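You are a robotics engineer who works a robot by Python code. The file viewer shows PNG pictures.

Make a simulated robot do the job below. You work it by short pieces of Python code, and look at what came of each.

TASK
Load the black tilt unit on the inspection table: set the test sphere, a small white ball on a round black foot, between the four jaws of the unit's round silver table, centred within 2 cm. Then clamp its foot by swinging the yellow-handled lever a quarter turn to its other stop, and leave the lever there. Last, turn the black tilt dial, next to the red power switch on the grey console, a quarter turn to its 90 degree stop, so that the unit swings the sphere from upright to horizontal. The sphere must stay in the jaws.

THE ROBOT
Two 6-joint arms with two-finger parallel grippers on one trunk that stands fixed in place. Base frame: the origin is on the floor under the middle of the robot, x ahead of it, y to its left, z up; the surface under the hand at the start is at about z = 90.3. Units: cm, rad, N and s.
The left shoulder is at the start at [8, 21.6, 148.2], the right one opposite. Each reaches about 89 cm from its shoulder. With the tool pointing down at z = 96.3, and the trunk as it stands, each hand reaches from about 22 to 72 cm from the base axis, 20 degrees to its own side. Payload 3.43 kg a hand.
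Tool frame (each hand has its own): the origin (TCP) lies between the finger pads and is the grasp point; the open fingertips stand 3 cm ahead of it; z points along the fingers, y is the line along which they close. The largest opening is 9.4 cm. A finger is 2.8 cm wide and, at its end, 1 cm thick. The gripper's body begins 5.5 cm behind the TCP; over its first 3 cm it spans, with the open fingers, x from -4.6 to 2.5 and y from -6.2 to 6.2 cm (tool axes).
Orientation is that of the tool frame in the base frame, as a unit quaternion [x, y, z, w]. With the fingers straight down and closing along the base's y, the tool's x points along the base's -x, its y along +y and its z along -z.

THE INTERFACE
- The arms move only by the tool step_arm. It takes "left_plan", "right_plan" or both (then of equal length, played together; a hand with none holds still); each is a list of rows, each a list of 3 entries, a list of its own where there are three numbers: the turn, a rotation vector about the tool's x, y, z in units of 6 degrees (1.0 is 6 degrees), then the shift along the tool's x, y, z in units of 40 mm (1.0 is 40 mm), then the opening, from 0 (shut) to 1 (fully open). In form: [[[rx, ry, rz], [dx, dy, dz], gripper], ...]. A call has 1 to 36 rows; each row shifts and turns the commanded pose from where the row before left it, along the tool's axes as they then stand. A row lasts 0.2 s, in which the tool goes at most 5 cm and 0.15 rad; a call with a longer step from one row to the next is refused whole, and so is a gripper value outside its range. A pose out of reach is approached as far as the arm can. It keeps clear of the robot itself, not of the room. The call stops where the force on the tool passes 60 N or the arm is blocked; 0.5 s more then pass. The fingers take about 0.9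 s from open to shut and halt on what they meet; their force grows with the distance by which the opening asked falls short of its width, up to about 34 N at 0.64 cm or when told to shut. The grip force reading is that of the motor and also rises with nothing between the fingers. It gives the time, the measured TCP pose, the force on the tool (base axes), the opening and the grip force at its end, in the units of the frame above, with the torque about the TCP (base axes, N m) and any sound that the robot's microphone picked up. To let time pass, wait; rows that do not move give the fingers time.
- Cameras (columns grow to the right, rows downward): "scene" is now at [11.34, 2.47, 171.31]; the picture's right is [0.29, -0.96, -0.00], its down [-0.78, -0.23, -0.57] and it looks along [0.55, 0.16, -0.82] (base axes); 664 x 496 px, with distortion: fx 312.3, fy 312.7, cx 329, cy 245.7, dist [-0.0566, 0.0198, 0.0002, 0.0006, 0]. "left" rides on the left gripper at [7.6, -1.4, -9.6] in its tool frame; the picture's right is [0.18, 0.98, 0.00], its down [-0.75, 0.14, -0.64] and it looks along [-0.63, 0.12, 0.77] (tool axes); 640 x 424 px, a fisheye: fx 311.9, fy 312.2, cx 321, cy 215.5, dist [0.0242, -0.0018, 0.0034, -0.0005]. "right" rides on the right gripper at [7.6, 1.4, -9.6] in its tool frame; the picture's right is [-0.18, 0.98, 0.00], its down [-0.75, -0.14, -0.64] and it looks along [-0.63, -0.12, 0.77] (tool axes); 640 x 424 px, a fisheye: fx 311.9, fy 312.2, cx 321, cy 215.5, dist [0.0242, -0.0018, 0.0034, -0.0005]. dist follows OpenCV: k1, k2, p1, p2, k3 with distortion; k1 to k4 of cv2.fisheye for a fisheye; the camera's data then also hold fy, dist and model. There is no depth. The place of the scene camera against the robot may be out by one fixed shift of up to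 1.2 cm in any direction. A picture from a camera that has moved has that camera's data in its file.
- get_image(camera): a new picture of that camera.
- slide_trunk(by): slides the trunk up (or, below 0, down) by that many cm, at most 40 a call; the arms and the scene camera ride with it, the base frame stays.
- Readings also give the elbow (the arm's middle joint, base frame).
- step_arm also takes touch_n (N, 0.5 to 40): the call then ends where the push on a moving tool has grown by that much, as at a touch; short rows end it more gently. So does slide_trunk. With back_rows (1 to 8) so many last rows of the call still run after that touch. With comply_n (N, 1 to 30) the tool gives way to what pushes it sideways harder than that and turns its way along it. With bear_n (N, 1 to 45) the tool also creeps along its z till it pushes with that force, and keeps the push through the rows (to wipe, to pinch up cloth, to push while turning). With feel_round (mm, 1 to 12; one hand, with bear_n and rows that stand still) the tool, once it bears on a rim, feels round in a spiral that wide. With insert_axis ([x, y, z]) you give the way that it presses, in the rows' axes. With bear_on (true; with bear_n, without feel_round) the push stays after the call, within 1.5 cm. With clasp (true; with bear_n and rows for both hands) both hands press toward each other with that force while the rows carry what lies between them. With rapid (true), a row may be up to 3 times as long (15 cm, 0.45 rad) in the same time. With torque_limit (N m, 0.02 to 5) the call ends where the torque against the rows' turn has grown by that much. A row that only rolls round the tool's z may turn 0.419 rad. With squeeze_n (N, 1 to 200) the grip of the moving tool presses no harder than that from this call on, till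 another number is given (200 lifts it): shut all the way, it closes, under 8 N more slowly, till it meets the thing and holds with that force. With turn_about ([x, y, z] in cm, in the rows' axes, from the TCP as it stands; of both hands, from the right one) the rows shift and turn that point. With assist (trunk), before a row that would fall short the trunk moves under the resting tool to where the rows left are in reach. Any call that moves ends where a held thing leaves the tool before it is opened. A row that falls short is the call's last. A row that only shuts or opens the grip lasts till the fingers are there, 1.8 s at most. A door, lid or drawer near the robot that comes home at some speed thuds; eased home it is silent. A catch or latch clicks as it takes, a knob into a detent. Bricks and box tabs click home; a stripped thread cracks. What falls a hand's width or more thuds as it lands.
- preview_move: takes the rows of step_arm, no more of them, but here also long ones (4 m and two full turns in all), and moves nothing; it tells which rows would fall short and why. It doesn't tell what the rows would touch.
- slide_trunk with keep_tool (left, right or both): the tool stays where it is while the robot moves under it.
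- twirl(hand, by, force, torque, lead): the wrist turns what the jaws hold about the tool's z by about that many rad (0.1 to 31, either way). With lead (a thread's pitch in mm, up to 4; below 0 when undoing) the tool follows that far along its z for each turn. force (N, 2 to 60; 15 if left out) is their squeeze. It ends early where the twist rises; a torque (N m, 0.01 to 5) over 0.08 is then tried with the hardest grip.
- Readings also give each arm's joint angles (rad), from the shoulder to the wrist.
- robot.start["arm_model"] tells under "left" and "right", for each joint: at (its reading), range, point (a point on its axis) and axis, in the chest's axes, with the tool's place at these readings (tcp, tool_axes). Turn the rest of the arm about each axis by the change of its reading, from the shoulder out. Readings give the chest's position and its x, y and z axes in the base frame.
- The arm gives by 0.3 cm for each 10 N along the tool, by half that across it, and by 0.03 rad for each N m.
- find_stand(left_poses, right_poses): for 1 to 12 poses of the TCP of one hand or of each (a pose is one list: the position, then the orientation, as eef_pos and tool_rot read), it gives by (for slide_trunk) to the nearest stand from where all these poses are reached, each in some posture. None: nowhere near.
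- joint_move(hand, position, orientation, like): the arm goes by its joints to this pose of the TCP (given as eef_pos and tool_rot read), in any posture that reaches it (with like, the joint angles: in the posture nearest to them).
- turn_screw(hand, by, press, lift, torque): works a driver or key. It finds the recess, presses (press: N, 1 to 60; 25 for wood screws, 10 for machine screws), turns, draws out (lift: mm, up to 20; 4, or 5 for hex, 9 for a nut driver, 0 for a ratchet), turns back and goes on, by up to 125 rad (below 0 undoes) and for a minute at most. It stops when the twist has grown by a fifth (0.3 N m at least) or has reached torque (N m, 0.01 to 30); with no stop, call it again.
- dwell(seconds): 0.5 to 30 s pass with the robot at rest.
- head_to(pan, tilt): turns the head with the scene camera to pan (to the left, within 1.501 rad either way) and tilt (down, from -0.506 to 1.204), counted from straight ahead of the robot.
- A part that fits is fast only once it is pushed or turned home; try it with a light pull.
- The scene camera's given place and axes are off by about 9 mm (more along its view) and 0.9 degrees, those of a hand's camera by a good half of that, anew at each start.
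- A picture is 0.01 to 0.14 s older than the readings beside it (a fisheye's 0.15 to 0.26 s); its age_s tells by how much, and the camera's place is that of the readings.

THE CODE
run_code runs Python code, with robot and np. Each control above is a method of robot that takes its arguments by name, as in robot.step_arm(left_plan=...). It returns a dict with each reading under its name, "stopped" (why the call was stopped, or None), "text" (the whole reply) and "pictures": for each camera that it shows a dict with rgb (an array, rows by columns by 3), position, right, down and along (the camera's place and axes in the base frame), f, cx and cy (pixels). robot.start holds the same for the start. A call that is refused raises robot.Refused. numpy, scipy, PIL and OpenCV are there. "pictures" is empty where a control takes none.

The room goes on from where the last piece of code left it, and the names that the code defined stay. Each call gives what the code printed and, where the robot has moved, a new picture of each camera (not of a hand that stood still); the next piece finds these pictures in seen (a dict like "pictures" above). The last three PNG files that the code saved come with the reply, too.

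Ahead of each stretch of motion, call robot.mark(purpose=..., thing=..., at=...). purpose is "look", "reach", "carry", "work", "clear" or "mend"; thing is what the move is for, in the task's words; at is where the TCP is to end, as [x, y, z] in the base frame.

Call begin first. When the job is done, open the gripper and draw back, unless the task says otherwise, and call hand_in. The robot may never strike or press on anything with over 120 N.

Request:
begin()

```text
The code runs in /workdir/runs/start0.
t: 0.0
left_eef_pos: [68.29, 21.58, 116.88]
left_tool_rot: [0.001, 1.0, 0.0, 0.0]
left_force: [-0.8, -0.3, 0.2]
left_wrist_torque: [0.04, 0.01, 0.03]
left_finger_gap: 9.39
left_finger_force: 0.2
left_joint angles: [0.0, 0.862, 0.0, 1.148, 0.0, -2.011, 0.0]
left_elbow: [37.91, 21.75, 127.57]
right_eef_pos: [68.15, -21.5, 116.24]
right_tool_rot: [-0.001, 1.0, 0.0, -0.001]
right_force: [0.2, 0.1, 0.3]
right_wrist_torque: [0.01, -0.01, 0.0]
right_finger_gap: 9.38
right_finger_force: 0.1
right_joint angles: [0.0, 0.853, 0.0, 1.14, 0.0, -1.993, 0.0]
right_elbow: [37.73, -21.59, 127.31]
trunk travel left (down, up): [-81.3, 2.7]
chest position: [0.04, 0.03, 148.07]
chest axes: [[1.0, 0.0, -0.0004], [0.0, 1.0, 0.0], [0.0004, 0.0, 1.0]]
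head pan, tilt: [0.29, 0.958]
at 0 s; pictures: scene, right, left
```

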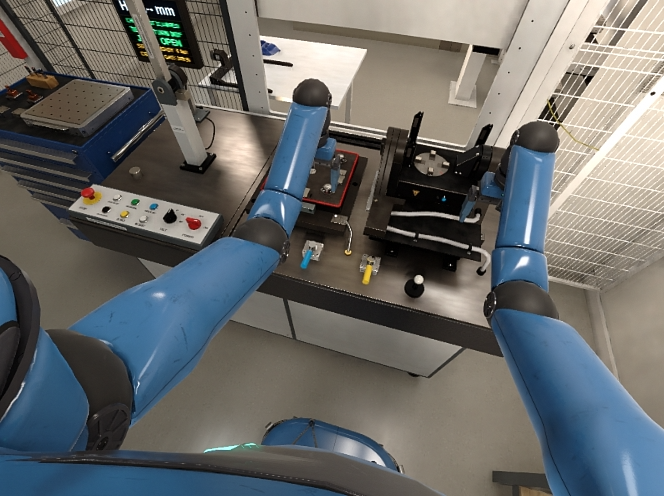

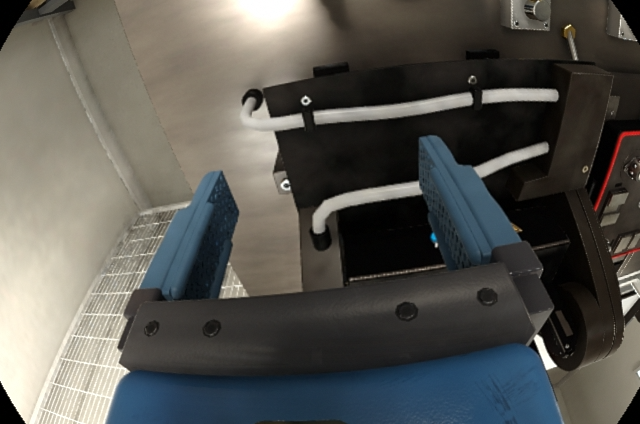

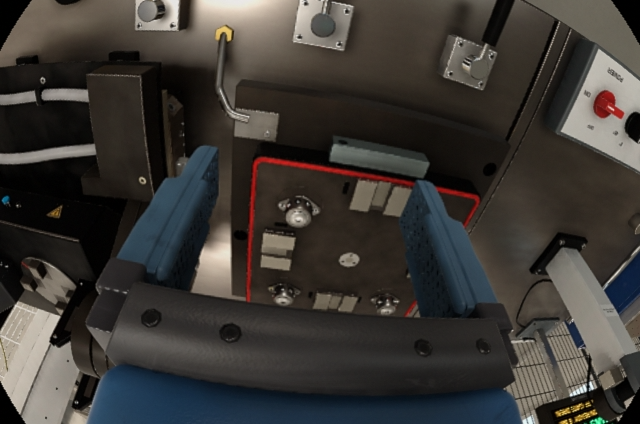

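```python
import cv2, numpy as np
from PIL import Image
print(robot.start.keys())
P=robot.start['pictures']
for k,v in P.items():
    print(k,{a:(b if a!='rgb' else b.shape) for a,b in v.items()})
print(robot.start['arm_model'])
def crop(p,box,s,name):
    im=Image.fromarray(p['rgb']).crop(box)
    im=im.resize((im.width*s,im.height*s),Image.BICUBIC); im.save(name)
crop(P['scene'],(340,90,520,310),5,'a.png')
crop(P['scene'],(55,160,235,270),6,'b.png')
crop(P['scene'],(280,220,440,310),7,'c.png')
```

```text
dict_keys(['stopped', 'text', 't', 'left_eef_pos', 'left_tool_rot', 'left_force', 'left_wrist_torque', 'left_finger_gap', 'left_finger_force', 'left_joint angles', 'left_elbow', 'right_eef_pos', 'right_tool_rot', 'right_force', 'right_wrist_torque', 'right_finger_gap', 'right_finger_force', 'right_joint angles', 'right_elbow', 'trunk travel left (down, up)', 'chest position', 'chest axes', 'head pan, tilt', 'pictures', 'arm_model'])
scene {'position': array([ 11.34,   2.47, 171.31]), 'right': array([ 2.864e-01, -9.581e-01, -1.000e-04]), 'down': array([-0.7844, -0.2344, -0.5742]), 'along': array([ 0.5501,  0.1645, -0.8187]), 'f': 312.3, 'cx': 329.0, 'cy': 245.7, 'fy': 312.7, 'dist': array([-0.0566,  0.0198,  0.0002,  0.0006,  0.    ]), 'model': 'radial', 'age_s': 0.017, 'rgb': (496, 664, 3)}
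right {'position': array([ 60.64, -20.11, 125.78]), 'right': array([ 0.1839,  0.983 , -0.001 ]), 'down': array([ 0.7542, -0.1405,  0.6416]), 'along': array([ 0.6305, -0.1187, -0.7671]), 'f': 311.9, 'cx': 321.0, 'cy': 215.5, 'fy': 312.2, 'dist': array([ 0.0242, -0.0018,  0.0034, -0.0005]), 'model': 'fisheye', 'age_s': 0.234, 'rgb': (424, 640, 3)}
left {'position': array([ 60.66,  20.15, 126.65]), 'right': array([-1.827e-01,  9.832e-01, -7.000e-04]), 'down': array([0.7542, 0.1406, 0.6414]), 'along': array([ 0.6307,  0.1166, -0.7672]), 'f': 311.9, 'cx': 321.0, 'cy': 215.5, 'fy': 312.2, 'dist': array([ 0.0242, -0.0018,  0.0034, -0.0005]), 'model': 'fisheye', 'age_s': 0.22, 'rgb': (424, 640, 3)}
{'left': {'at': [0.0, 0.86202, 0.0, 1.14825, -0.00017, -2.0101, 0.0], 'range': [[-1.8675, 1.8675], [-1.15192, 2.16421], [0.0, 0.0], [0.03491, 2.56563], [-2.86234, 2.86234], [-2.00713, 2.00713], [-3.00197, 3.00197]], 'point': [[7.94, 21.56, 10.21], [7.95, 21.56, 0.02], [16.2, 21.56, -7.05], [37.88, 21.56, -20.75], [48.65, 21.56, -19.77], [68.19, 21.56, -10.57], [68.19, 21.56, -17.57]], 'axis': [[-0.0004, 0.0, 1.0], [-0.0001, -1.0, 0.0], [0.0, 0.0, 0.0], [-0.0001, -1.0, 0.0], [-0.9048, 0.0, -0.4259], [0.0, -1.0, -0.0001], [-0.0007, -0.0001, 1.0]], 'slides': [False, False, False, False, False, False, False], 'tcp': [68.2, 21.56, -31.07], 'tool_axes': [[-1.0, 0.0001, -0.0007], [0.0001, 1.0, 0.0001], [0.0007, 0.0001, -1.0]]}, 'right': {'at': [0.0, 0.85312, 0.0, 1.13918, 0.0, -1.99229, 0.00017], 'range': [[-1.8675, 1.8675], [-1.15192, 2.16421], [0.0, 0.0], [0.03491, 2.56563], [-2.86234, 2.86234], [-2.00713, 2.00713], [-3.00197, 3.00197]], 'point': [[7.94, -21.56, 10.21], [7.95, -21.56, 0.02], [16.14, -21.56, -7.12], [37.69, -21.56, -21.01], [48.48, -21.56, -20.23], [68.18, -21.56, -11.39],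 [68.18, -21.56, -18.39]], 'axis': [[0.0004, 0.0, -1.0], [0.0, -1.0, 0.0], [0.0, 0.0, 0.0], [0.0, -1.0, 0.0], [0.9123, 0.0, 0.4095], [0.0, -1.0, 0.0], [0.0004, 0.0, -1.0]], 'slides': [False, False, False, False, False, False, False], 'tcp': [68.19, -21.56, -31.89], 'tool_axes': [[-1.0, 0.0002, -0.0004], [0.0002, 1.0, 0.0], [0.0004, 0.0, -1.0]]}}
at 0 s; pictures: a.png, b.png, c.png
```

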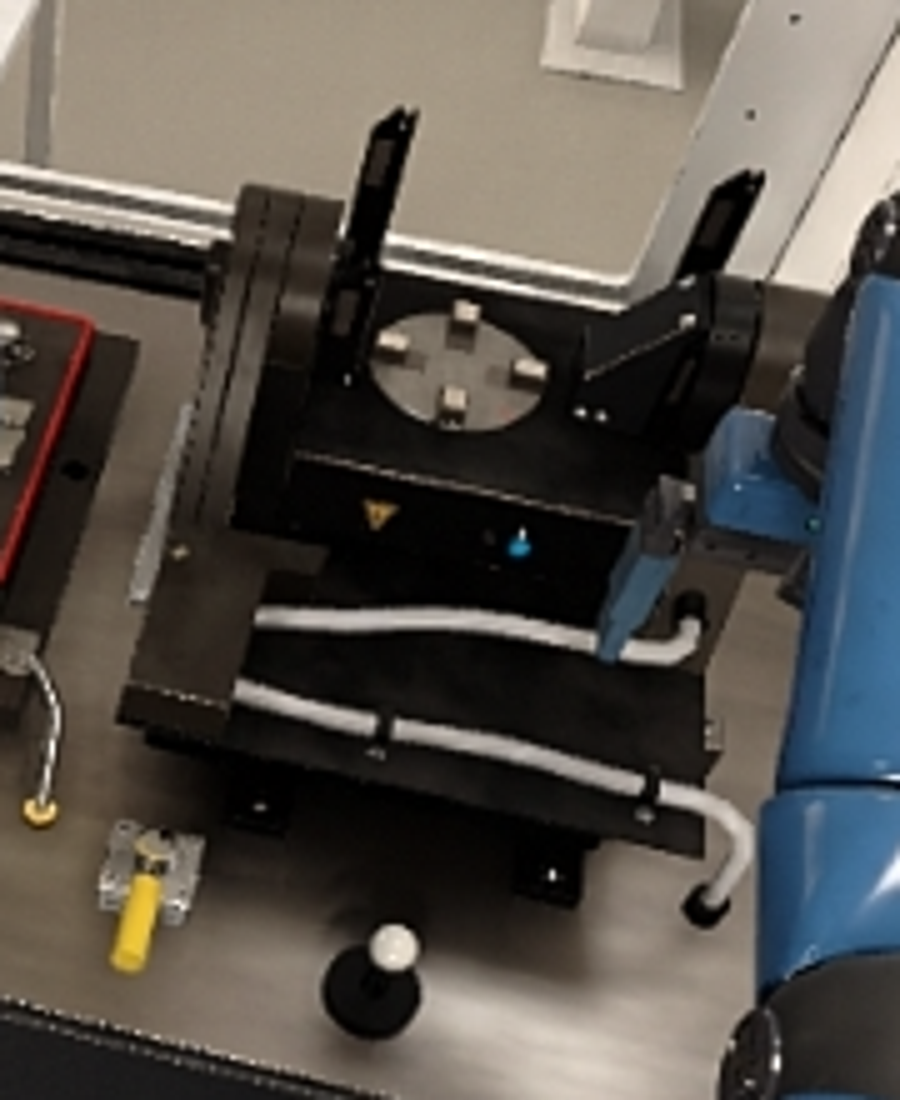

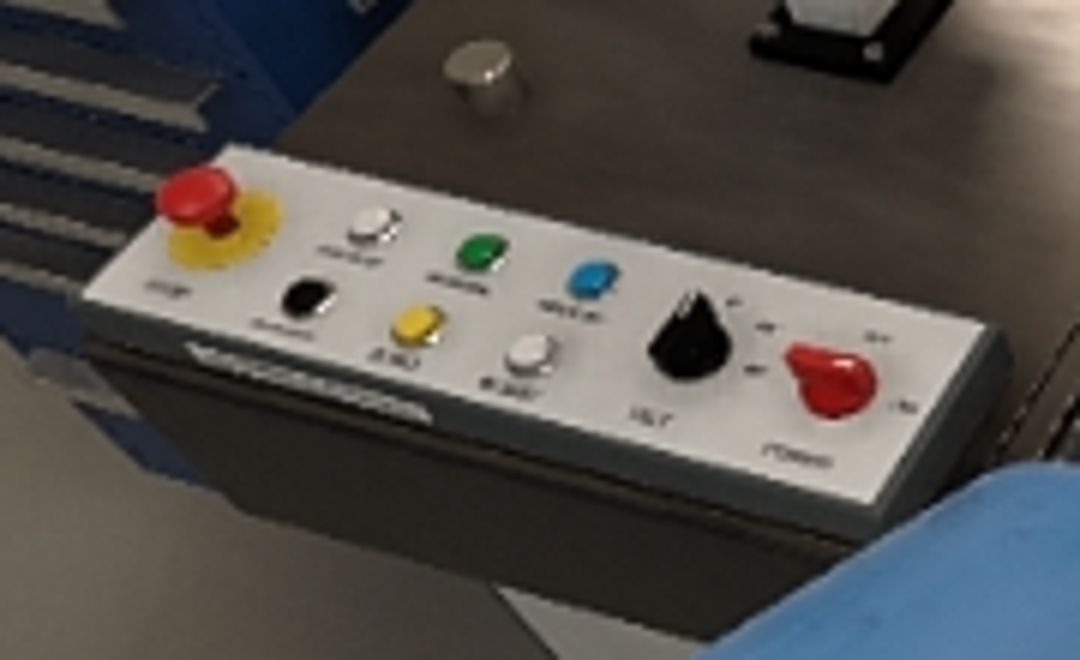

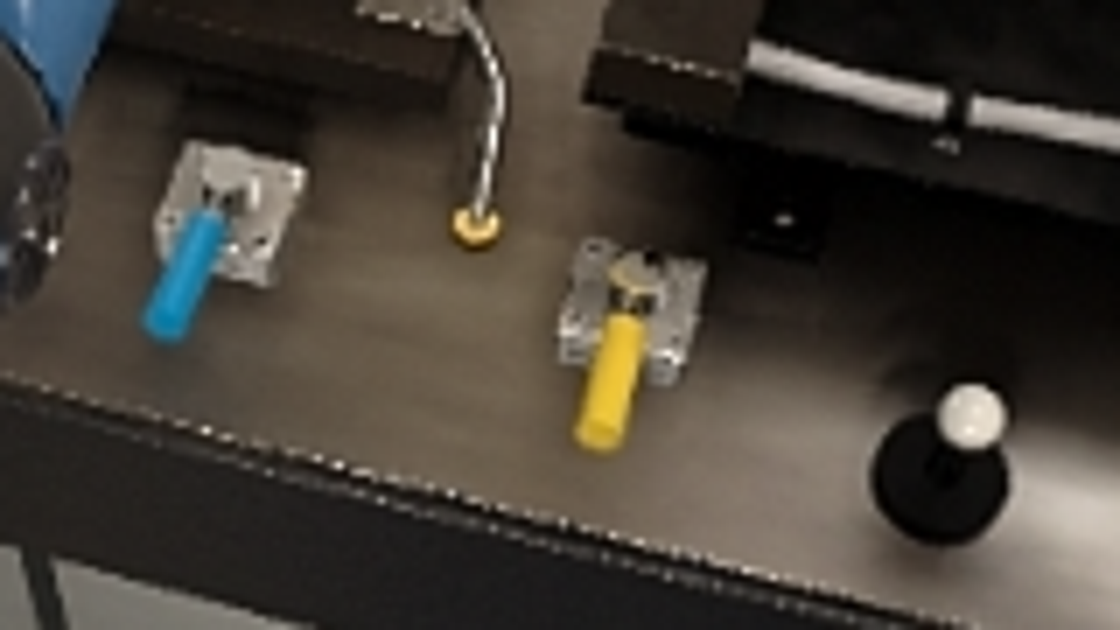

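```python
from scipy.spatial.transform import Rotation as Rot
np.set_printoptions(precision=2,suppress=True)
def KD(p):
    return np.array([[p['f'],0,p['cx']],[0,p['fy'],p['cy']],[0,0,1.]]),np.array(p['dist'],float)
def RC(p):
    M=np.stack([p['right'],p['down'],p['along']],1); U,_,V=np.linalg.svd(M); return U@V
def ray(p,u,v):
    K,D=KD(p); pt=np.array([[[u,v]]],float)
    n=(cv2.fisheye.undistortPoints(pt,K,D) if p['model']=='fisheye' else cv2.undistortPoints(pt,K,D))[0,0]
    d=RC(p)@np.array([n[0],n[1],1]); return np.array(p['position'],float),d/np.linalg.norm(d)
def proj(p,X):
    K,D=KD(p); X=np.atleast_2d(np.array(X,float)); c=(X-p['position'])@RC(p)
    if p['model']=='fisheye': r=cv2.fisheye.projectPoints(c[None],np.zeros(3),np.zeros(3),K,D)[0]
    else: r=cv2.projectPoints(c,np.zeros(3),np.zeros(3),K,D)[0]
    return r.reshape(-1,2)
def onz(p,u,v,z):
    o,d=ray(p,u,v); return o+d*(z-o[2])/d[2]
def tri(*obs):
    A=np.zeros((3,3));b=np.zeros(3);rs=[ray(*o) for o in obs]
    for o,d in rs:
        M=np.eye(3)-np.outer(d,d);A+=M;b+=M@o
    X=np.linalg.solve(A,b)
    return X,[round(float(np.linalg.norm(np.cross(X-o,d))),2) for o,d in rs]
def avg(cam,n=6):
    ps=[]
    for i in range(n):
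        r=robot.get_image(camera=cam); ps.append(r['pictures'][cam])
    p=dict(ps[-1]); p['rgb']=np.mean([q['rgb'].astype(float) for q in ps],0).round().astype(np.uint8); return p
def crop(p,box,s,name,g=1.0,grid=0):
    a=p['rgb'].astype(float)/255
    a=(a**g*255).astype(np.uint8)
    im=Image.fromarray(a).crop(box)
    im=np.array(im.resize((im.width*s,im.height*s),Image.BICUBIC))
    if grid:
        for u in range((box[0]//grid+1)*grid,box[2],grid):
            x=int((u-box[0]+.5)*s); cv2.line(im,(x,0),(x,10),(0,255,0),1); cv2.putText(im,str(u),(x-12,22),0,.4,(0,255,0),1)
        for v in range((box[1]//grid+1)*grid,box[3],grid):
            y=int((v-box[1]+.5)*s); cv2.line(im,(0,y),(10,y),(0,255,0),1); cv2.putText(im,str(v),(12,y+4),0,.4,(0,255,0),1)
    Image.fromarray(im).save(name)
S0=avg('scene');R0=avg('right');L0=avg('left')
crop(S0,(380,105,500,215),8,'a.png',0.55,10)
crop(L0,(0,0,400,424),3,'b.png',0.6,20)
crop(R0,(300,0,640,424),3,'c.png',0.6,20)
for n,uv,z in [('foot',(414,288),91),('ball',(418.5,279),97),('lever hub',(370,258.5),94),('lever end',(365.3,282),94),('dial',(169.5,217),100)]:
    print(n,onz(S0,*uv,z))
```

```text
foot [58.07 -9.11 91.  ]
ball [57.66 -9.05 97.  ]
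lever hub [62.34  5.13 94.  ]
lever end [54.32  4.72 94.  ]
dial [ 55.58  66.15 100.  ]
at 0 s; pictures: a.png, b.png, c.png
```

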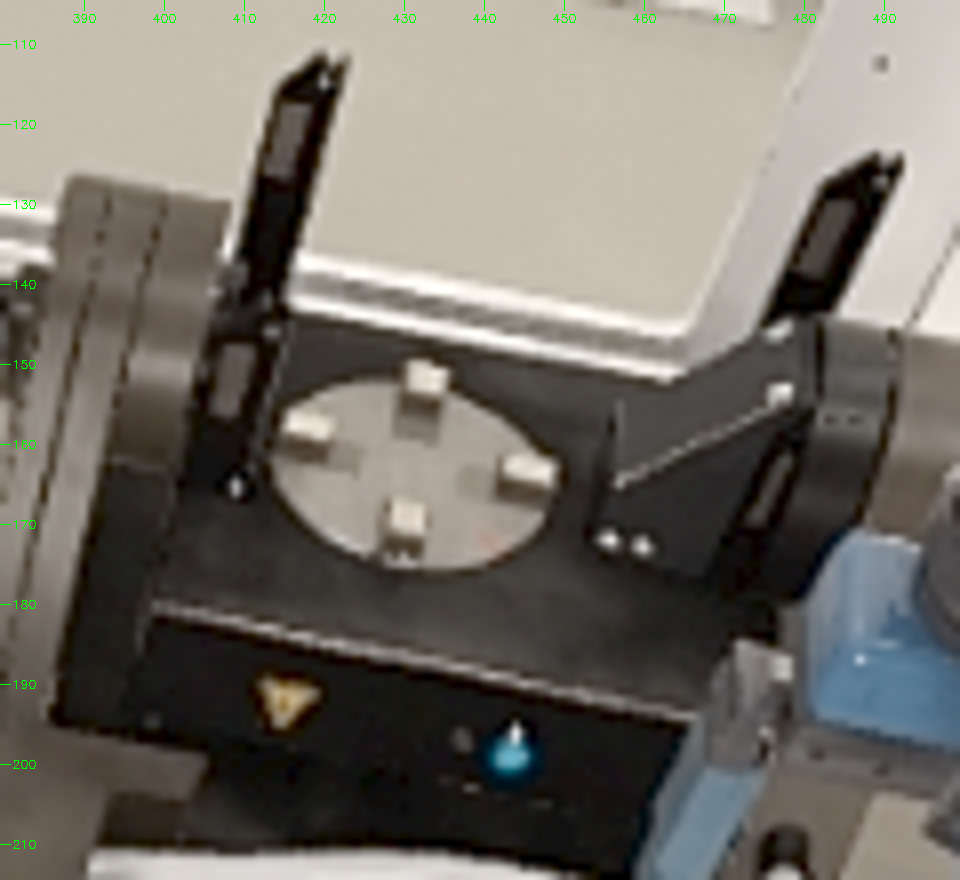

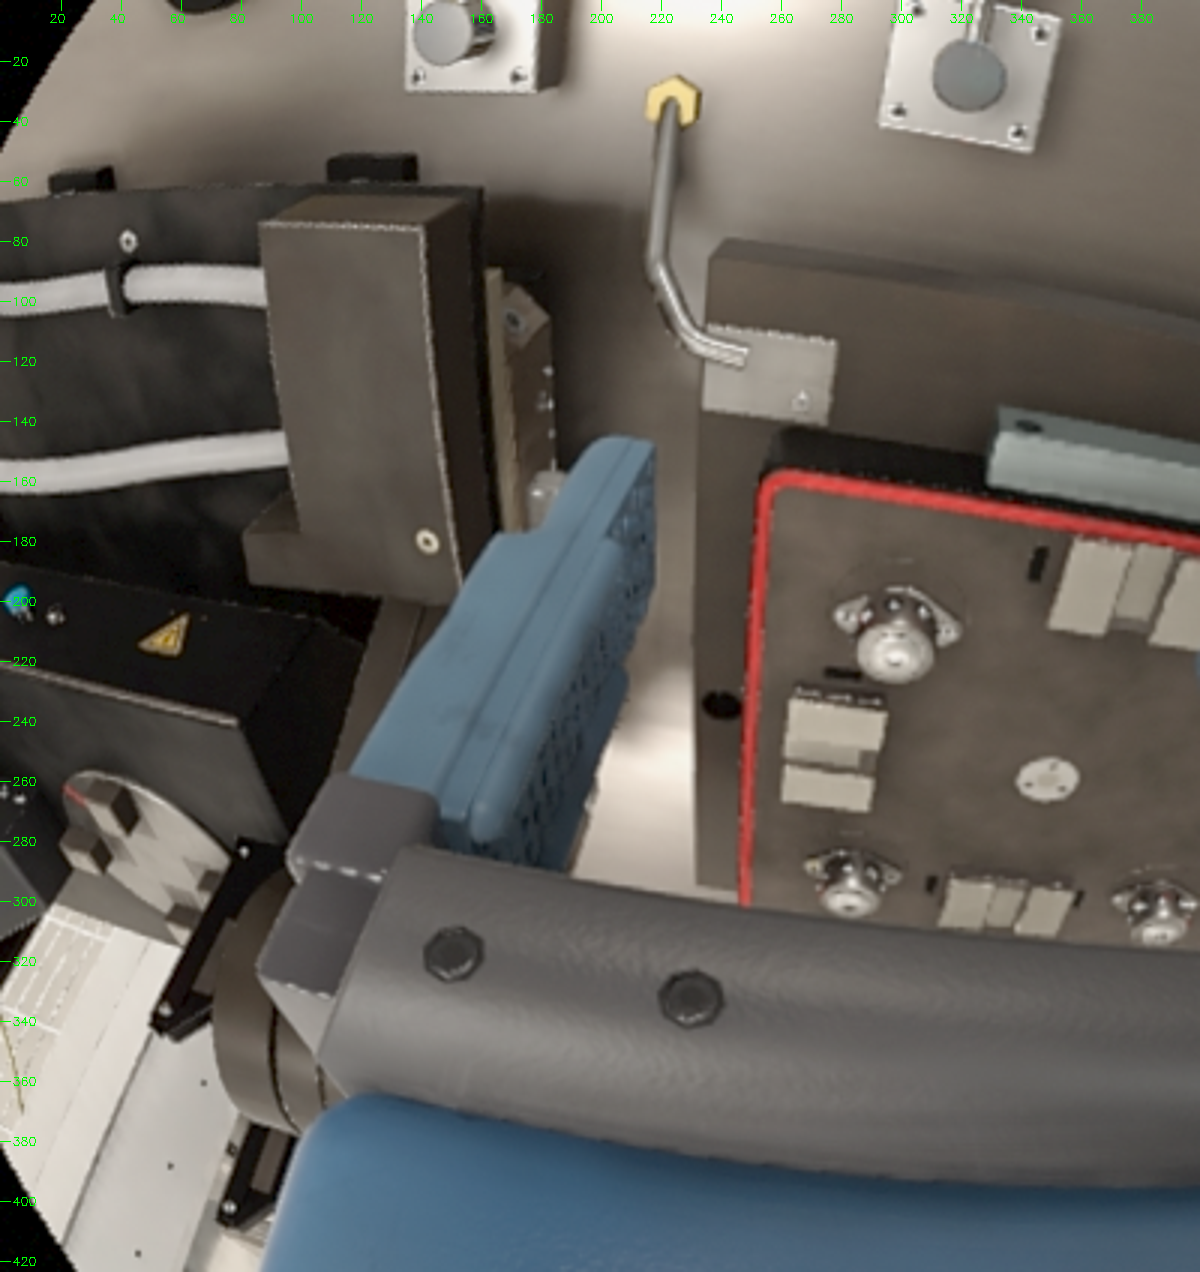

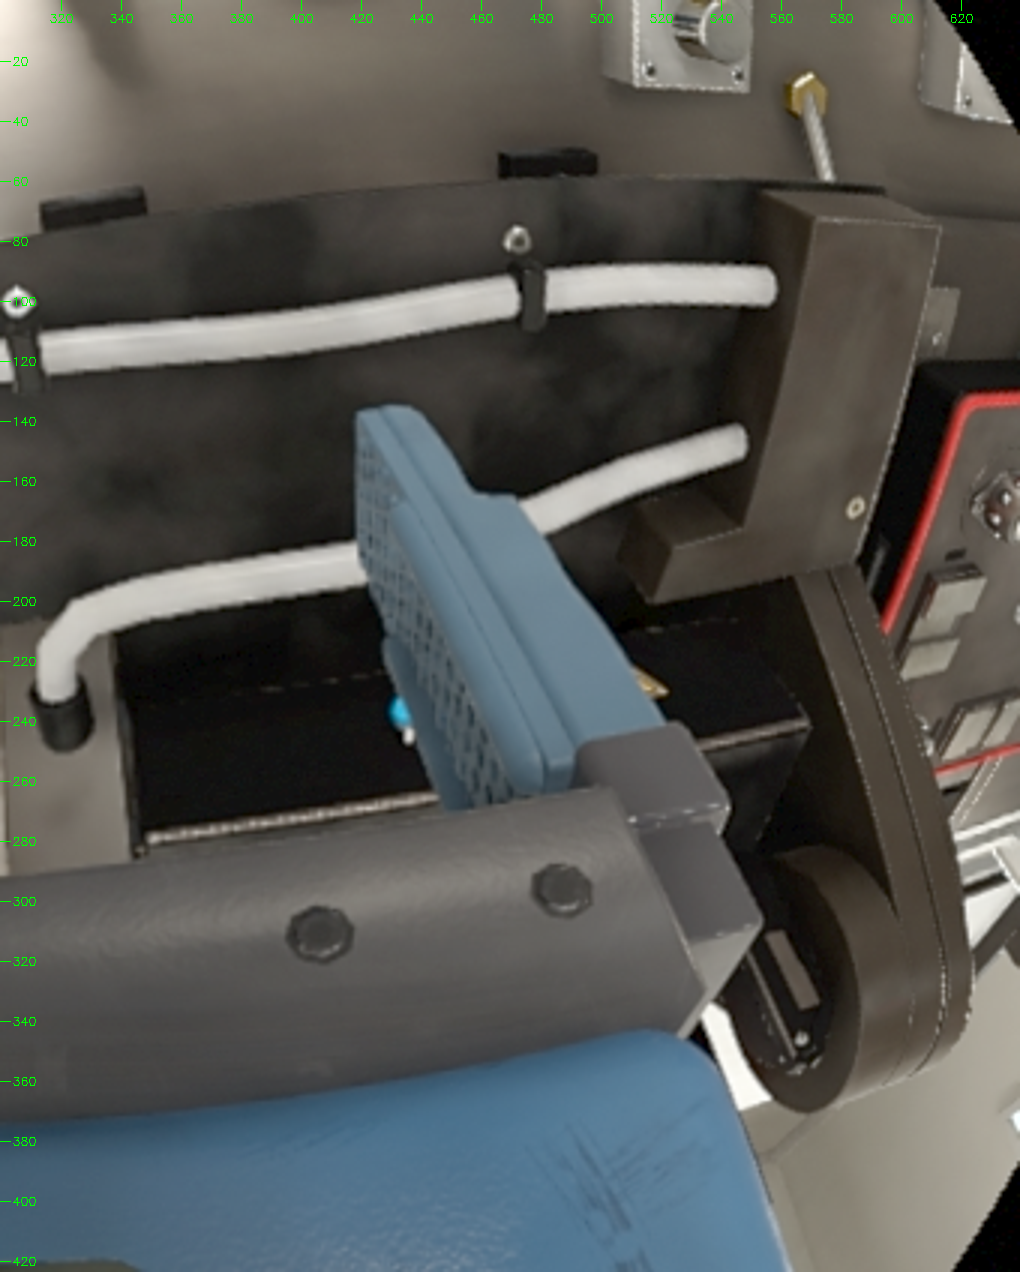

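```python
F={'nut':[(348,252),(223.5,33),(568,31)],'hub':[(370.3,258.3),(146,11),(541.5,10)],'blockscrew':[(375.6,200),(142,180),(584.5,169)],'platescrew':[(415,240),(42.3,80),(472,79.5)],'blue':[(443.5,199),(5.5,200),(433,237)],'corner':[(398.5,180),(79,240),(568.5,240.5)]}
for k,(s,l,r) in F.items():
    X,e=tri((L0,*l),(R0,*r)); print(k,X,e,tri((S0,*s),(L0,*l),(R0,*r)),proj(S0,X)-s)
print(tri((L0,138.5,25),(R0,516,22.5)),tri((L0,172,25),(R0,545.3,24.5)))
crop(L0,(0,240,110,360),8,'a.png',0.7,10)
crop(L0,(520,30,640,180),7,'b.png',0.7,10)
crop(S0,(350,245,435,305),12,'c.png',0.6,10)
```

```text
nut [65.95 10.14 90.76] [0.23, 0.23] (array([65.81, 11.1 , 90.14]), [1.39, 1.18, 0.35]) [[ 7.65 -1.1 ]]
hub [63.24  2.6  94.89] [0.22, 0.22] (array([63.  ,  3.64, 94.31]), [1.57, 1.28, 0.5]) [[ 9.16 -1.86]]
blockscrew [ 78.46   5.41 103.05] [0.27, 0.27] (array([ 78.3 ,   6.38, 102.74]), [1.46, 1.1, 0.63]) [[ 8.19 -1.57]]
platescrew [ 69.2   -8.29 100.15] [0.23, 0.23] (array([69.04, -7.36, 99.8 ]), [1.41, 0.98, 0.74]) [[ 8.63 -1.35]]
blue [ 81.21 -13.65 106.55] [0.33, 0.33] (array([ 80.9 , -12.65, 106.4 ]), [1.49, 0.86, 0.99]) [[ 9.06 -1.59]]
corner [ 82.09   0.13 109.16] [0.27, 0.27] (array([ 81.88,   1.14, 108.97]), [1.43, 0.97, 0.83]) [[ 8.7  -1.26]]
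(array([65.  ,  0.56, 92.93]), [0.22, 0.22]) (array([65.04,  4.74, 92.84]), [0.2, 0.2])
at 0 s; pictures: a.png, b.png, c.png
```

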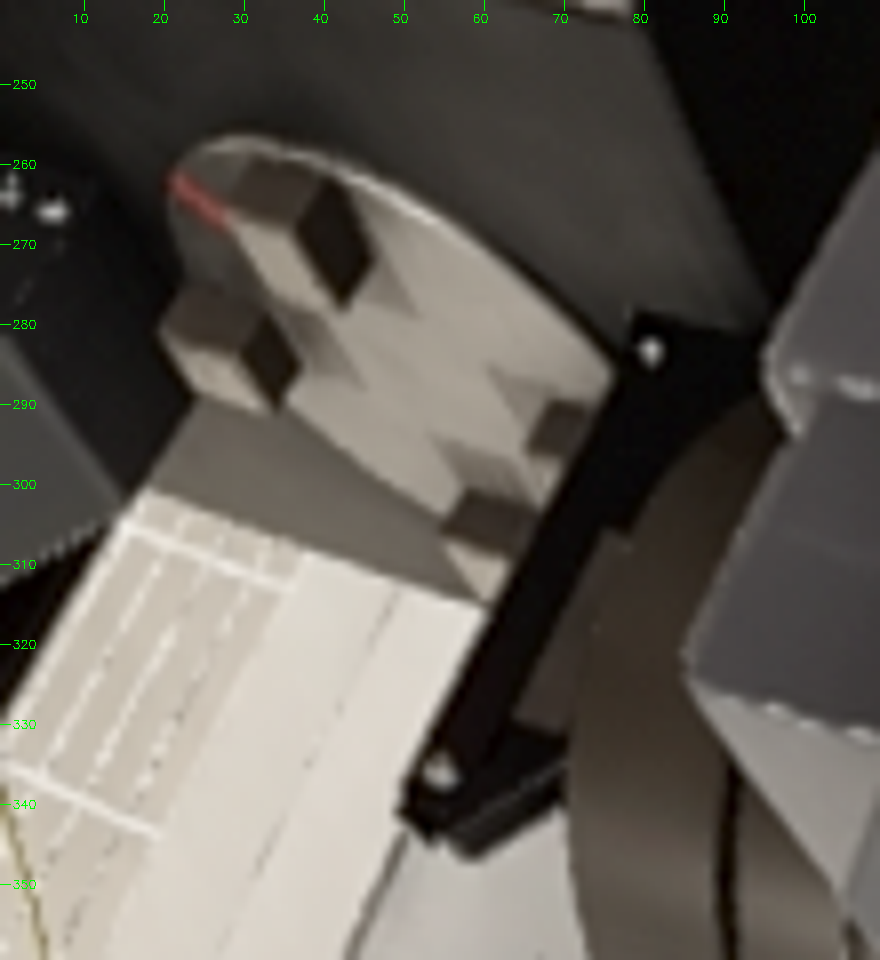

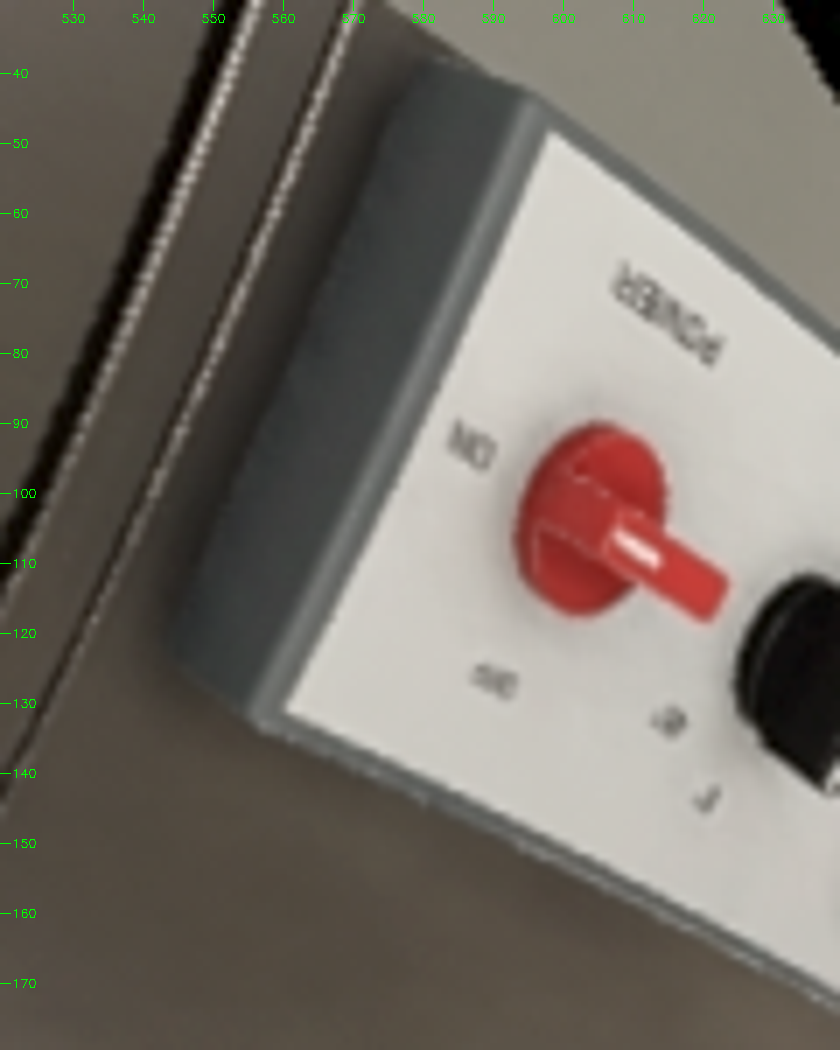

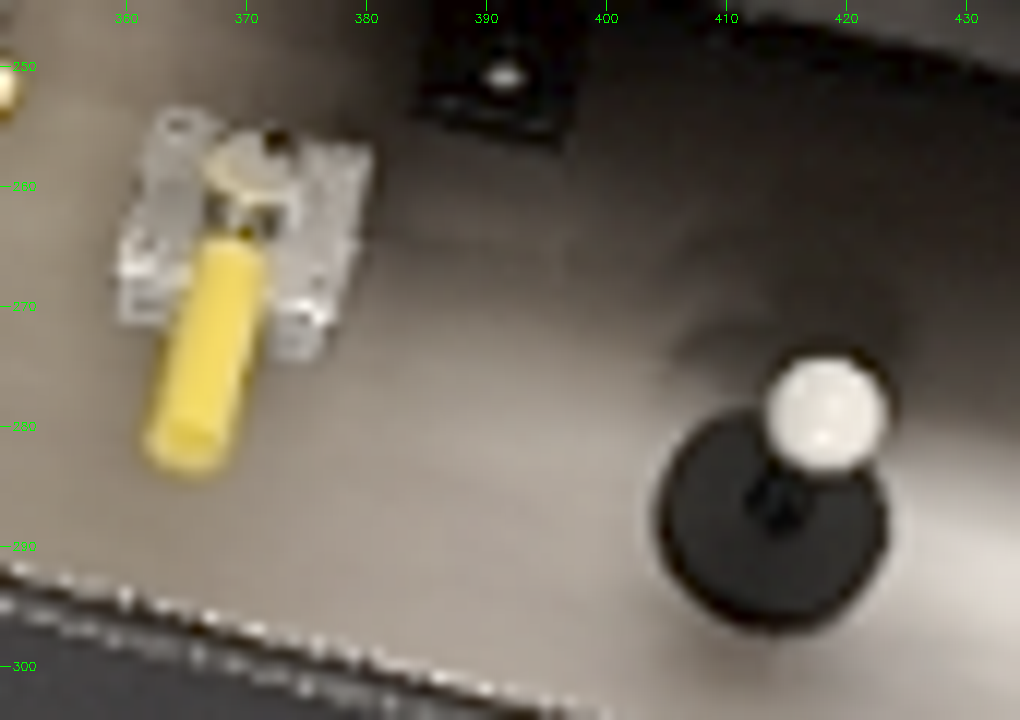

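```python
from scipy.optimize import least_squares
for p,c in ((S0,'scene'),(L0,'left'),(R0,'right')): p['cam']=c
CAL={c:np.zeros(6) for c in ('scene','left','right')}
def cor(p,cal=None):
    x=(cal or CAL)[p['cam']]; R=RC(p); q=dict(p)
    q['position']=np.array(p['position'])+R@x[:3]
    R2=R@Rot.from_rotvec(x[3:]).as_matrix(); q['right'],q['down'],q['along']=R2.T
    return q
OBS={}
for k,(s,l,r) in F.items(): OBS[k]=[(S0,*s),(L0,*l),(R0,*r)]
OBS['ls1']=[(L0,138.5,25),(R0,516,22.5),(S0,378,258)]
OBS['ls2']=[(L0,172,25),(R0,545.3,24.5),(S0,364.3,255)]
OBS['w1']=[(S0,455.4,171.8),(L0,0.5,263.5)]
OBS['w2']=[(S0,459.8,172.7),(L0,6,265.8)]
OBS['b1']=[(S0,409,165.3),(L0,80.8,283.3)]
OBS['b2']=[(S0,413.5,145.8),(L0,54.5,336),(R0,566.7,345.5)]
OBS['b3']=[(S0,420,114.5),(L0,76,402)]
OBS['cA']=[(S0,55+872/6-.5,160+503/6-.5),(L0,598,48)]
OBS['cB']=[(S0,55+986/6-.5,160+323/6-.5),(L0,560,130.8)]
OBS['off']=[(S0,55+877/6-.5,160+338/6-.5),(L0,590,127)]
OBS['on']=[(S0,55+903/6-.5,160+406/6-.5),(L0,586.7,93.2)]
OBS['d0']=[(S0,55+735/6-.5,160+301/6-.5),(L0,620.3,143.5)]
OBS['d45']=[(S0,55+767/6-.5,160+327/6-.5),(L0,615,132.5)]
ZP={'nut':(90.7,0.3)}
def BA(verbose=True):
    global CAL,PTS
    names=list(OBS); X0=[tri(*[(cor(p),u,v) for p,u,v in OBS[k]])[0] for k in names]
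    cams=list(CAL); sig={'scene':[.9,.9,1.1]+[.011]*3,'left':[.3]*3+[.006]*3,'right':[.3]*3+[.006]*3}
    def res(x):
        cal={c:x[6*i:6*i+6] for i,c in enumerate(cams)}; r=[cal[c]/sig[c] for c in cams]; cache={}
        for i,k in enumerate(names):
            X=x[18+3*i:21+3*i]
            for p,u,v in OBS[k]:
                if id(p) not in cache: cache[id(p)]=cor(p,cal)
                r.append((proj(cache[id(p)],X)[0]-[u,v])/0.8)
            if k in ZP: r.append([(X[2]-ZP[k][0])/ZP[k][1]])
        return np.concatenate(r)
    s=least_squares(res,np.concatenate([CAL[c] for c in cams]+X0),loss='soft_l1',x_scale='jac')
    CAL={c:s.x[6*i:6*i+6] for i,c in enumerate(cams)}; PTS={k:s.x[18+3*i:21+3*i] for i,k in enumerate(names)}
    if verbose:
        for c in cams: print(c,CAL[c][:3],np.degrees(CAL[c][3:]))
        for k in names: print(k,PTS[k],[round(float(np.linalg.norm(proj(cor(p),PTS[k])[0]-[u,v])),1) for p,u,v in OBS[k]])
BA()
s,l=cor(S0),cor(L0)
print('near jaw top',tri((s,430.3,168.8),(l,35.5,272.3)),'right jaw',tri((s,445.6,163),(l,26.7,286)),'far',tri((s,432.7,151.5),(l,61.5,311)))
for z in (109.5,110,110.5): print('disc',onz(s,431.2,163.7,z))
for z in (90.3,91,91.5): print('foot',onz(s,413.8,287.7,z),np.linalg.norm(onz(s,404,287.7,z)-onz(s,423.6,287.7,z)))
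for z in (95,96,97,98): print('ball',onz(s,418.3,279,z))
```

```text
scene [ 1.08 -0.22 -0.03] [0.11 0.74 0.15]
left [ 0.09 -0.2   0.07] [0.13 0.12 0.14]
right [ 0.01  0.15 -0.08] [-0.16  0.03  0.02]
nut [65.93 10.31 90.7 ] [0.5, 0.1, 0.1]
hub [63.21  2.81 94.75] [0.7, 0.3, 0.1]
blockscrew [ 78.46   5.54 102.97] [0.3, 0.0, 0.1]
platescrew [69.22 -8.15 99.95] [0.2, 0.1, 0.1]
blue [ 81.26 -13.59 106.4 ] [0.3, 0.3, 0.2]
corner [ 82.11   0.22 109.08] [0.2, 0.3, 0.2]
ls1 [64.99  0.75 92.78] [0.0, 0.1, 0.2]
ls2 [65.02  4.94 92.73] [0.2, 0.2, 0.1]
w1 [ 88.12 -15.13 110.89] [0.8, 0.3]
w2 [ 90.38 -16.76 109.6 ] [0.6, 0.2]
b1 [ 88.48  -1.77 109.99] [0.2, 0.1]
b2 [ 88.3   -1.49 116.99] [0.2, 0.2, 0.2]
b3 [ 97.07  -1.46 121.28] [0.4, 0.2]
cA [54.31 54.5  93.56] [0.1, 0.0]
cB [66.96 54.55 93.47] [0.2, 0.1]
off [64.57 60.16 93.27] [0.3, 0.1]
on [60.5  56.15 93.4 ] [0.1, 0.1]
d0 [64.53 69.07 93.43] [0.0, 0.0]
d45 [63.42 66.37 93.32] [0.0, 0.0]
near jaw top (array([ 87.54,  -7.94, 110.87]), [0.05, 0.05]) right jaw (array([ 91.52, -12.11, 110.91]), [0.02, 0.02]) far (array([ 95.6 ,  -7.94, 110.93]), [0.12, 0.12])
disc [ 91.74  -8.2  109.5 ]
disc [ 91.1   -8.12 110.  ]
disc [ 90.45  -8.04 110.5 ]
foot [ 59.54 -11.32  90.3 ] 5.786534491066536
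foot [ 59.12 -11.21  91.  ] 5.7366246090830675
foot [ 58.83 -11.13  91.5 ] 5.700974693380581
ball [ 59.87 -11.46  95.  ]
ball [ 59.24 -11.29  96.  ]
ball [ 58.61 -11.12  97.  ]
ball [ 57.98 -10.95  98.  ]
at 0 s; pictures: none, as the robot has not moved
```

```python
AM=robot.start['arm_model']; ST=robot.start
def fk(h,q,chest):
    m=AM[h]; T=np.eye(4); pts=[]
    for i in range(7):
        a=np.array(m['axis'][i]); p=np.array(m['point'][i]); pts.append(T[:3,:3]@p+T[:3,3]+chest)
        if np.linalg.norm(a)<.5: continue
        R=Rot.from_rotvec(a/np.linalg.norm(a)*(q[i]-m['at'][i])).as_matrix()
        A=np.eye(4);A[:3,:3]=R;A[:3,3]=p-R@p;T=T@A
    return T[:3,:3]@np.array(m['tcp'])+T[:3,3]+chest,T[:3,:3]@np.array(m['tool_axes']).T,np.array(pts)
IDX=[0,1,3,4,5,6]
def ik(h,p,R,cz,q0=None):
    m=AM[h]; rg=np.array(m['range'])[IDX]; chest=np.array([0.04,0.03,cz])
    q0=np.clip(np.array(m['at'] if q0 is None else q0)[IDX],rg[:,0]+.01,rg[:,1]-.01)
    def full(x): q=np.zeros(7);q[IDX]=x;return q
    def f(x):
        a,b,_=fk(h,full(x),chest); return np.r_[a-p,30*Rot.from_matrix(b@R.T).as_rotvec()]
    s=least_squares(f,q0,bounds=(rg[:,0],rg[:,1])); return full(s.x),round(float(np.linalg.norm(s.fun)),2)
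DOWN=np.diag([-1.,1,-1])
def Rz(d): return Rot.from_euler('z',d,degrees=True).as_matrix()
def Ry(d): return Rot.from_euler('y',d,degrees=True).as_matrix()
def ori(tilt,az,yaw=None):
    # fingers lean by tilt from straight down toward azimuth az; yaw = turn about the vertical
    if yaw is None: yaw=az
    return Rz(az)@Ry(-tilt)@Rz(-az)@Rz(yaw)@DOWN
def pose(p,R): return [float(x) for x in p]+[float(x) for x in Rot.from_matrix(R).as_quat()]
Rg=ori(60,13); ball=np.array([59.1,-11.2,96.3]); chk=np.array([91.55,-7.95,115.7]); G=np.array([60.7,69.07,95.5])
RP=[(ball-9*Rg[:,2],Rg),(ball-Rg[:,2],Rg),(chk-Rg[:,2]+[0,0,3],Rg),(chk-Rg[:,2],Rg)]
for cz in (131,128,125,122):
    print('chest',cz)
    for p,R in RP: print('  R',ik('right',p,R,cz))
    for t in (9,12):
        R=ori(t,42,-45); print('  L',t,ik('left',G-2.2*R[:,2],R,cz))
print(robot.find_stand(right_poses=[pose(*x) for x in RP])['text'])
for t in (8,10,12,14):
    print(t,robot.find_stand(left_poses=[pose(G-2.2*ori(t,42,y)[:,2],ori(t,42,y)) for y in (0,-45,-90)])['text'])
print('table edge',onz(s,355,294,90.3),onz(s,480,327,90.3),'post',onz(s,197,163,90.3))
```

```text
chest 131
  R (array([-0.17, -0.12,  0.  ,  2.35,  0.05, -1.18, -0.05]), 0.0)
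  R (array([-0.18,  0.01,  0.  ,  2.07,  0.04, -1.03, -0.04]), 0.0)
  R (array([-0.14,  1.2 ,  0.  ,  0.74,  0.09, -0.9 , -0.1 ]), 0.0)
  R (array([-0.14,  1.16,  0.  ,  0.72,  0.1 , -0.84, -0.11]), 0.0)
  L 9 (array([ 0.73,  1.28,  0.  ,  0.22, -0.  , -1.33, -1.52]), 0.21)
  L 12 (array([ 0.73,  1.12,  0.  ,  0.53, -0.  , -1.45, -1.52]), 0.0)
chest 128
  R (array([-0.17, -0.07,  0.  ,  2.41,  0.05, -1.29, -0.04]), 0.0)
  R (array([-0.18,  0.04,  0.  ,  2.13,  0.04, -1.13, -0.04]), 0.0)
  R (array([-0.14,  1.25,  0.  ,  0.74,  0.09, -0.94, -0.1 ]), 0.0)
  R (array([-0.14,  1.2 ,  0.  ,  0.74,  0.09, -0.9 , -0.1 ]), 0.0)
  L 9 (array([ 0.73,  1.24,  0.  ,  0.39, -0.  , -1.47, -1.52]), 0.0)
  L 12 (array([ 0.73,  1.13,  0.  ,  0.62, -0.  , -1.54, -1.52]), 0.0)
chest 125
  R (array([-0.17, -0.  ,  0.  ,  2.46,  0.05, -1.41, -0.03]), 0.0)
  R (array([-0.18,  0.09,  0.  ,  2.19,  0.04, -1.23, -0.03]), 0.0)
  R (array([-0.14,  1.3 ,  0.  ,  0.72,  0.09, -0.98, -0.09]), 0.0)
  R (array([-0.14,  1.25,  0.  ,  0.74,  0.09, -0.94, -0.1 ]), 0.0)
  L 9 (array([ 0.73,  1.24,  0.  ,  0.49, -0.  , -1.57, -1.52]), 0.0)
  L 12 (array([ 0.73,  1.15,  0.  ,  0.68, -0.  , -1.61, -1.52]), 0.0)
chest 122
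  R (array([-0.17,  0.08,  0.  ,  2.5 ,  0.05, -1.53, -0.03]), 0.0)
  R (array([-0.18,  0.14,  0.  ,  2.23,  0.04, -1.33, -0.03]), 0.0)
  R (array([-0.14,  1.36,  0.  ,  0.69,  0.09, -1.01, -0.09]), 0.0)
  R (array([-0.14,  1.3 ,  0.  ,  0.72,  0.09, -0.98, -0.09]), 0.0)
  L 9 (array([ 0.73,  1.26,  0.  ,  0.54, -0.  , -1.64, -1.52]), 0.0)
  L 12 (array([ 0.73,  1.17,  0.  ,  0.71, -0.  , -1.67, -1.52]), 0.0)
by: None
8 by: None
10 by: None
12 by: None
14 by: None
table edge [52.75  4.75 90.3 ] [ 52.54 -30.48  90.3 ] post [90.5  77.71 90.3 ]
at 0 s; pictures: scene
```

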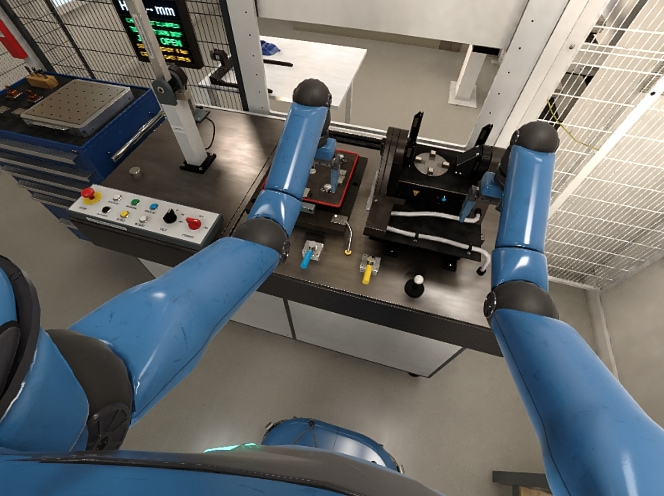

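```python
crop(S0,(90,0,300,260),4,'a.png',0.7,20)
crop(L0,(440,180,640,424),4,'b.png',0.7,20)
crop(L0,(280,0,560,110),4,'c.png',0.7,20)
```

```text
at 0 s; pictures: a.png, b.png, c.png
```

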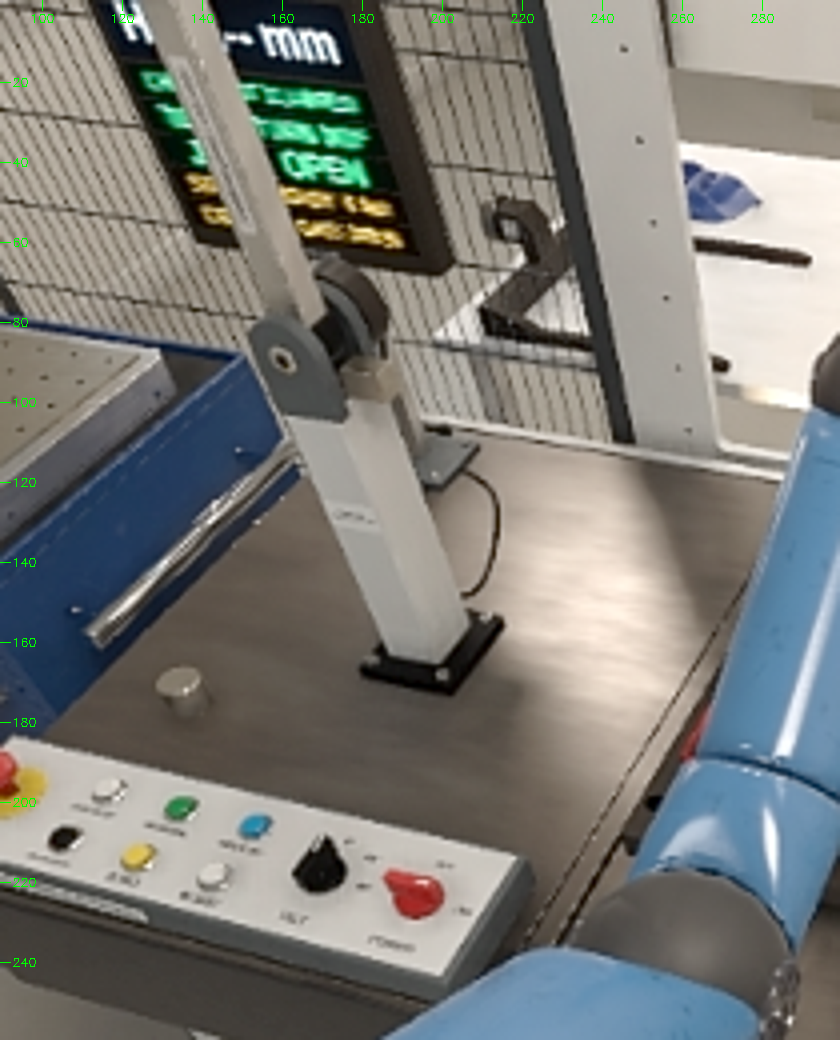

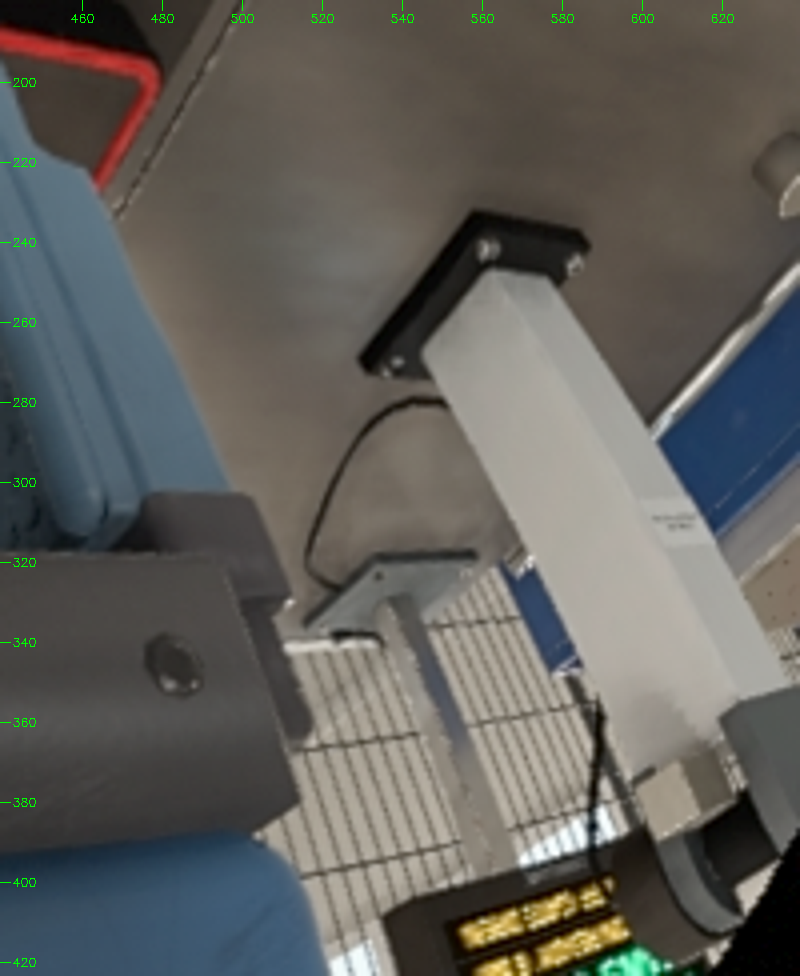

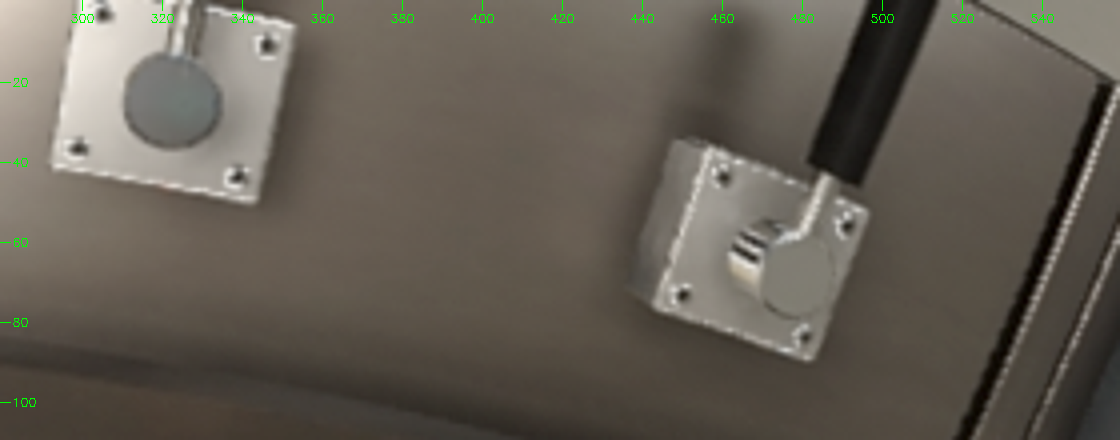

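```python
for x in RP: print(x[0],robot.find_stand(right_poses=[pose(*x)])['text'])
for t in (55,60,65,70,75,80,90):
    R=ori(t,10); print('chuck',t,[robot.find_stand(right_poses=[pose(chk-a*R[:,2],R)])['text'] for a in (0,1,2)],'pick',robot.find_stand(right_poses=[pose(ball-R[:,2],R)])['text'])
for t in (10,14,18,22,26,30):
    print(t,[robot.find_stand(left_poses=[pose(G-2.2*ori(t,42,y)[:,2],ori(t,42,y))])['text'] for y in (0,-45,-90)])
```

```text
[ 51.51 -12.95 100.8 ] by: 0.0
[ 58.26 -11.39  96.8 ] by: 0.0
[ 90.71  -8.14 119.2 ] by: None
[ 90.71  -8.14 116.2 ] by: None
chuck 55 ['by: None', 'by: None', 'by: None'] pick by: 0.0
chuck 60 ['by: None', 'by: None', 'by: None'] pick by: 0.0
chuck 65 ['by: None', 'by: None', 'by: -20.0'] pick by: 0.0
chuck 70 ['by: None', 'by: -20.0', 'by: -20.0'] pick by: 0.0
chuck 75 ['by: -30.0', 'by: -20.0', 'by: -20.0'] pick by: -10.0
chuck 80 ['by: -30.0', 'by: -30.0', 'by: -30.0'] pick by: -10.0
chuck 90 ['by: -30.0', 'by: -30.0', 'by: -30.0'] pick by: -10.0
10 ['by: None', 'by: None', 'by: None']
14 ['by: None', 'by: None', 'by: None']
18 ['by: -30.0', 'by: -30.0', 'by: -30.0']
22 ['by: -30.0', 'by: -30.0', 'by: -30.0']
26 ['by: -30.0', 'by: -30.0', 'by: -30.0']
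30 ['by: -30.0', 'by: -30.0', 'by: -30.0']
at 0 s; pictures: scene
```

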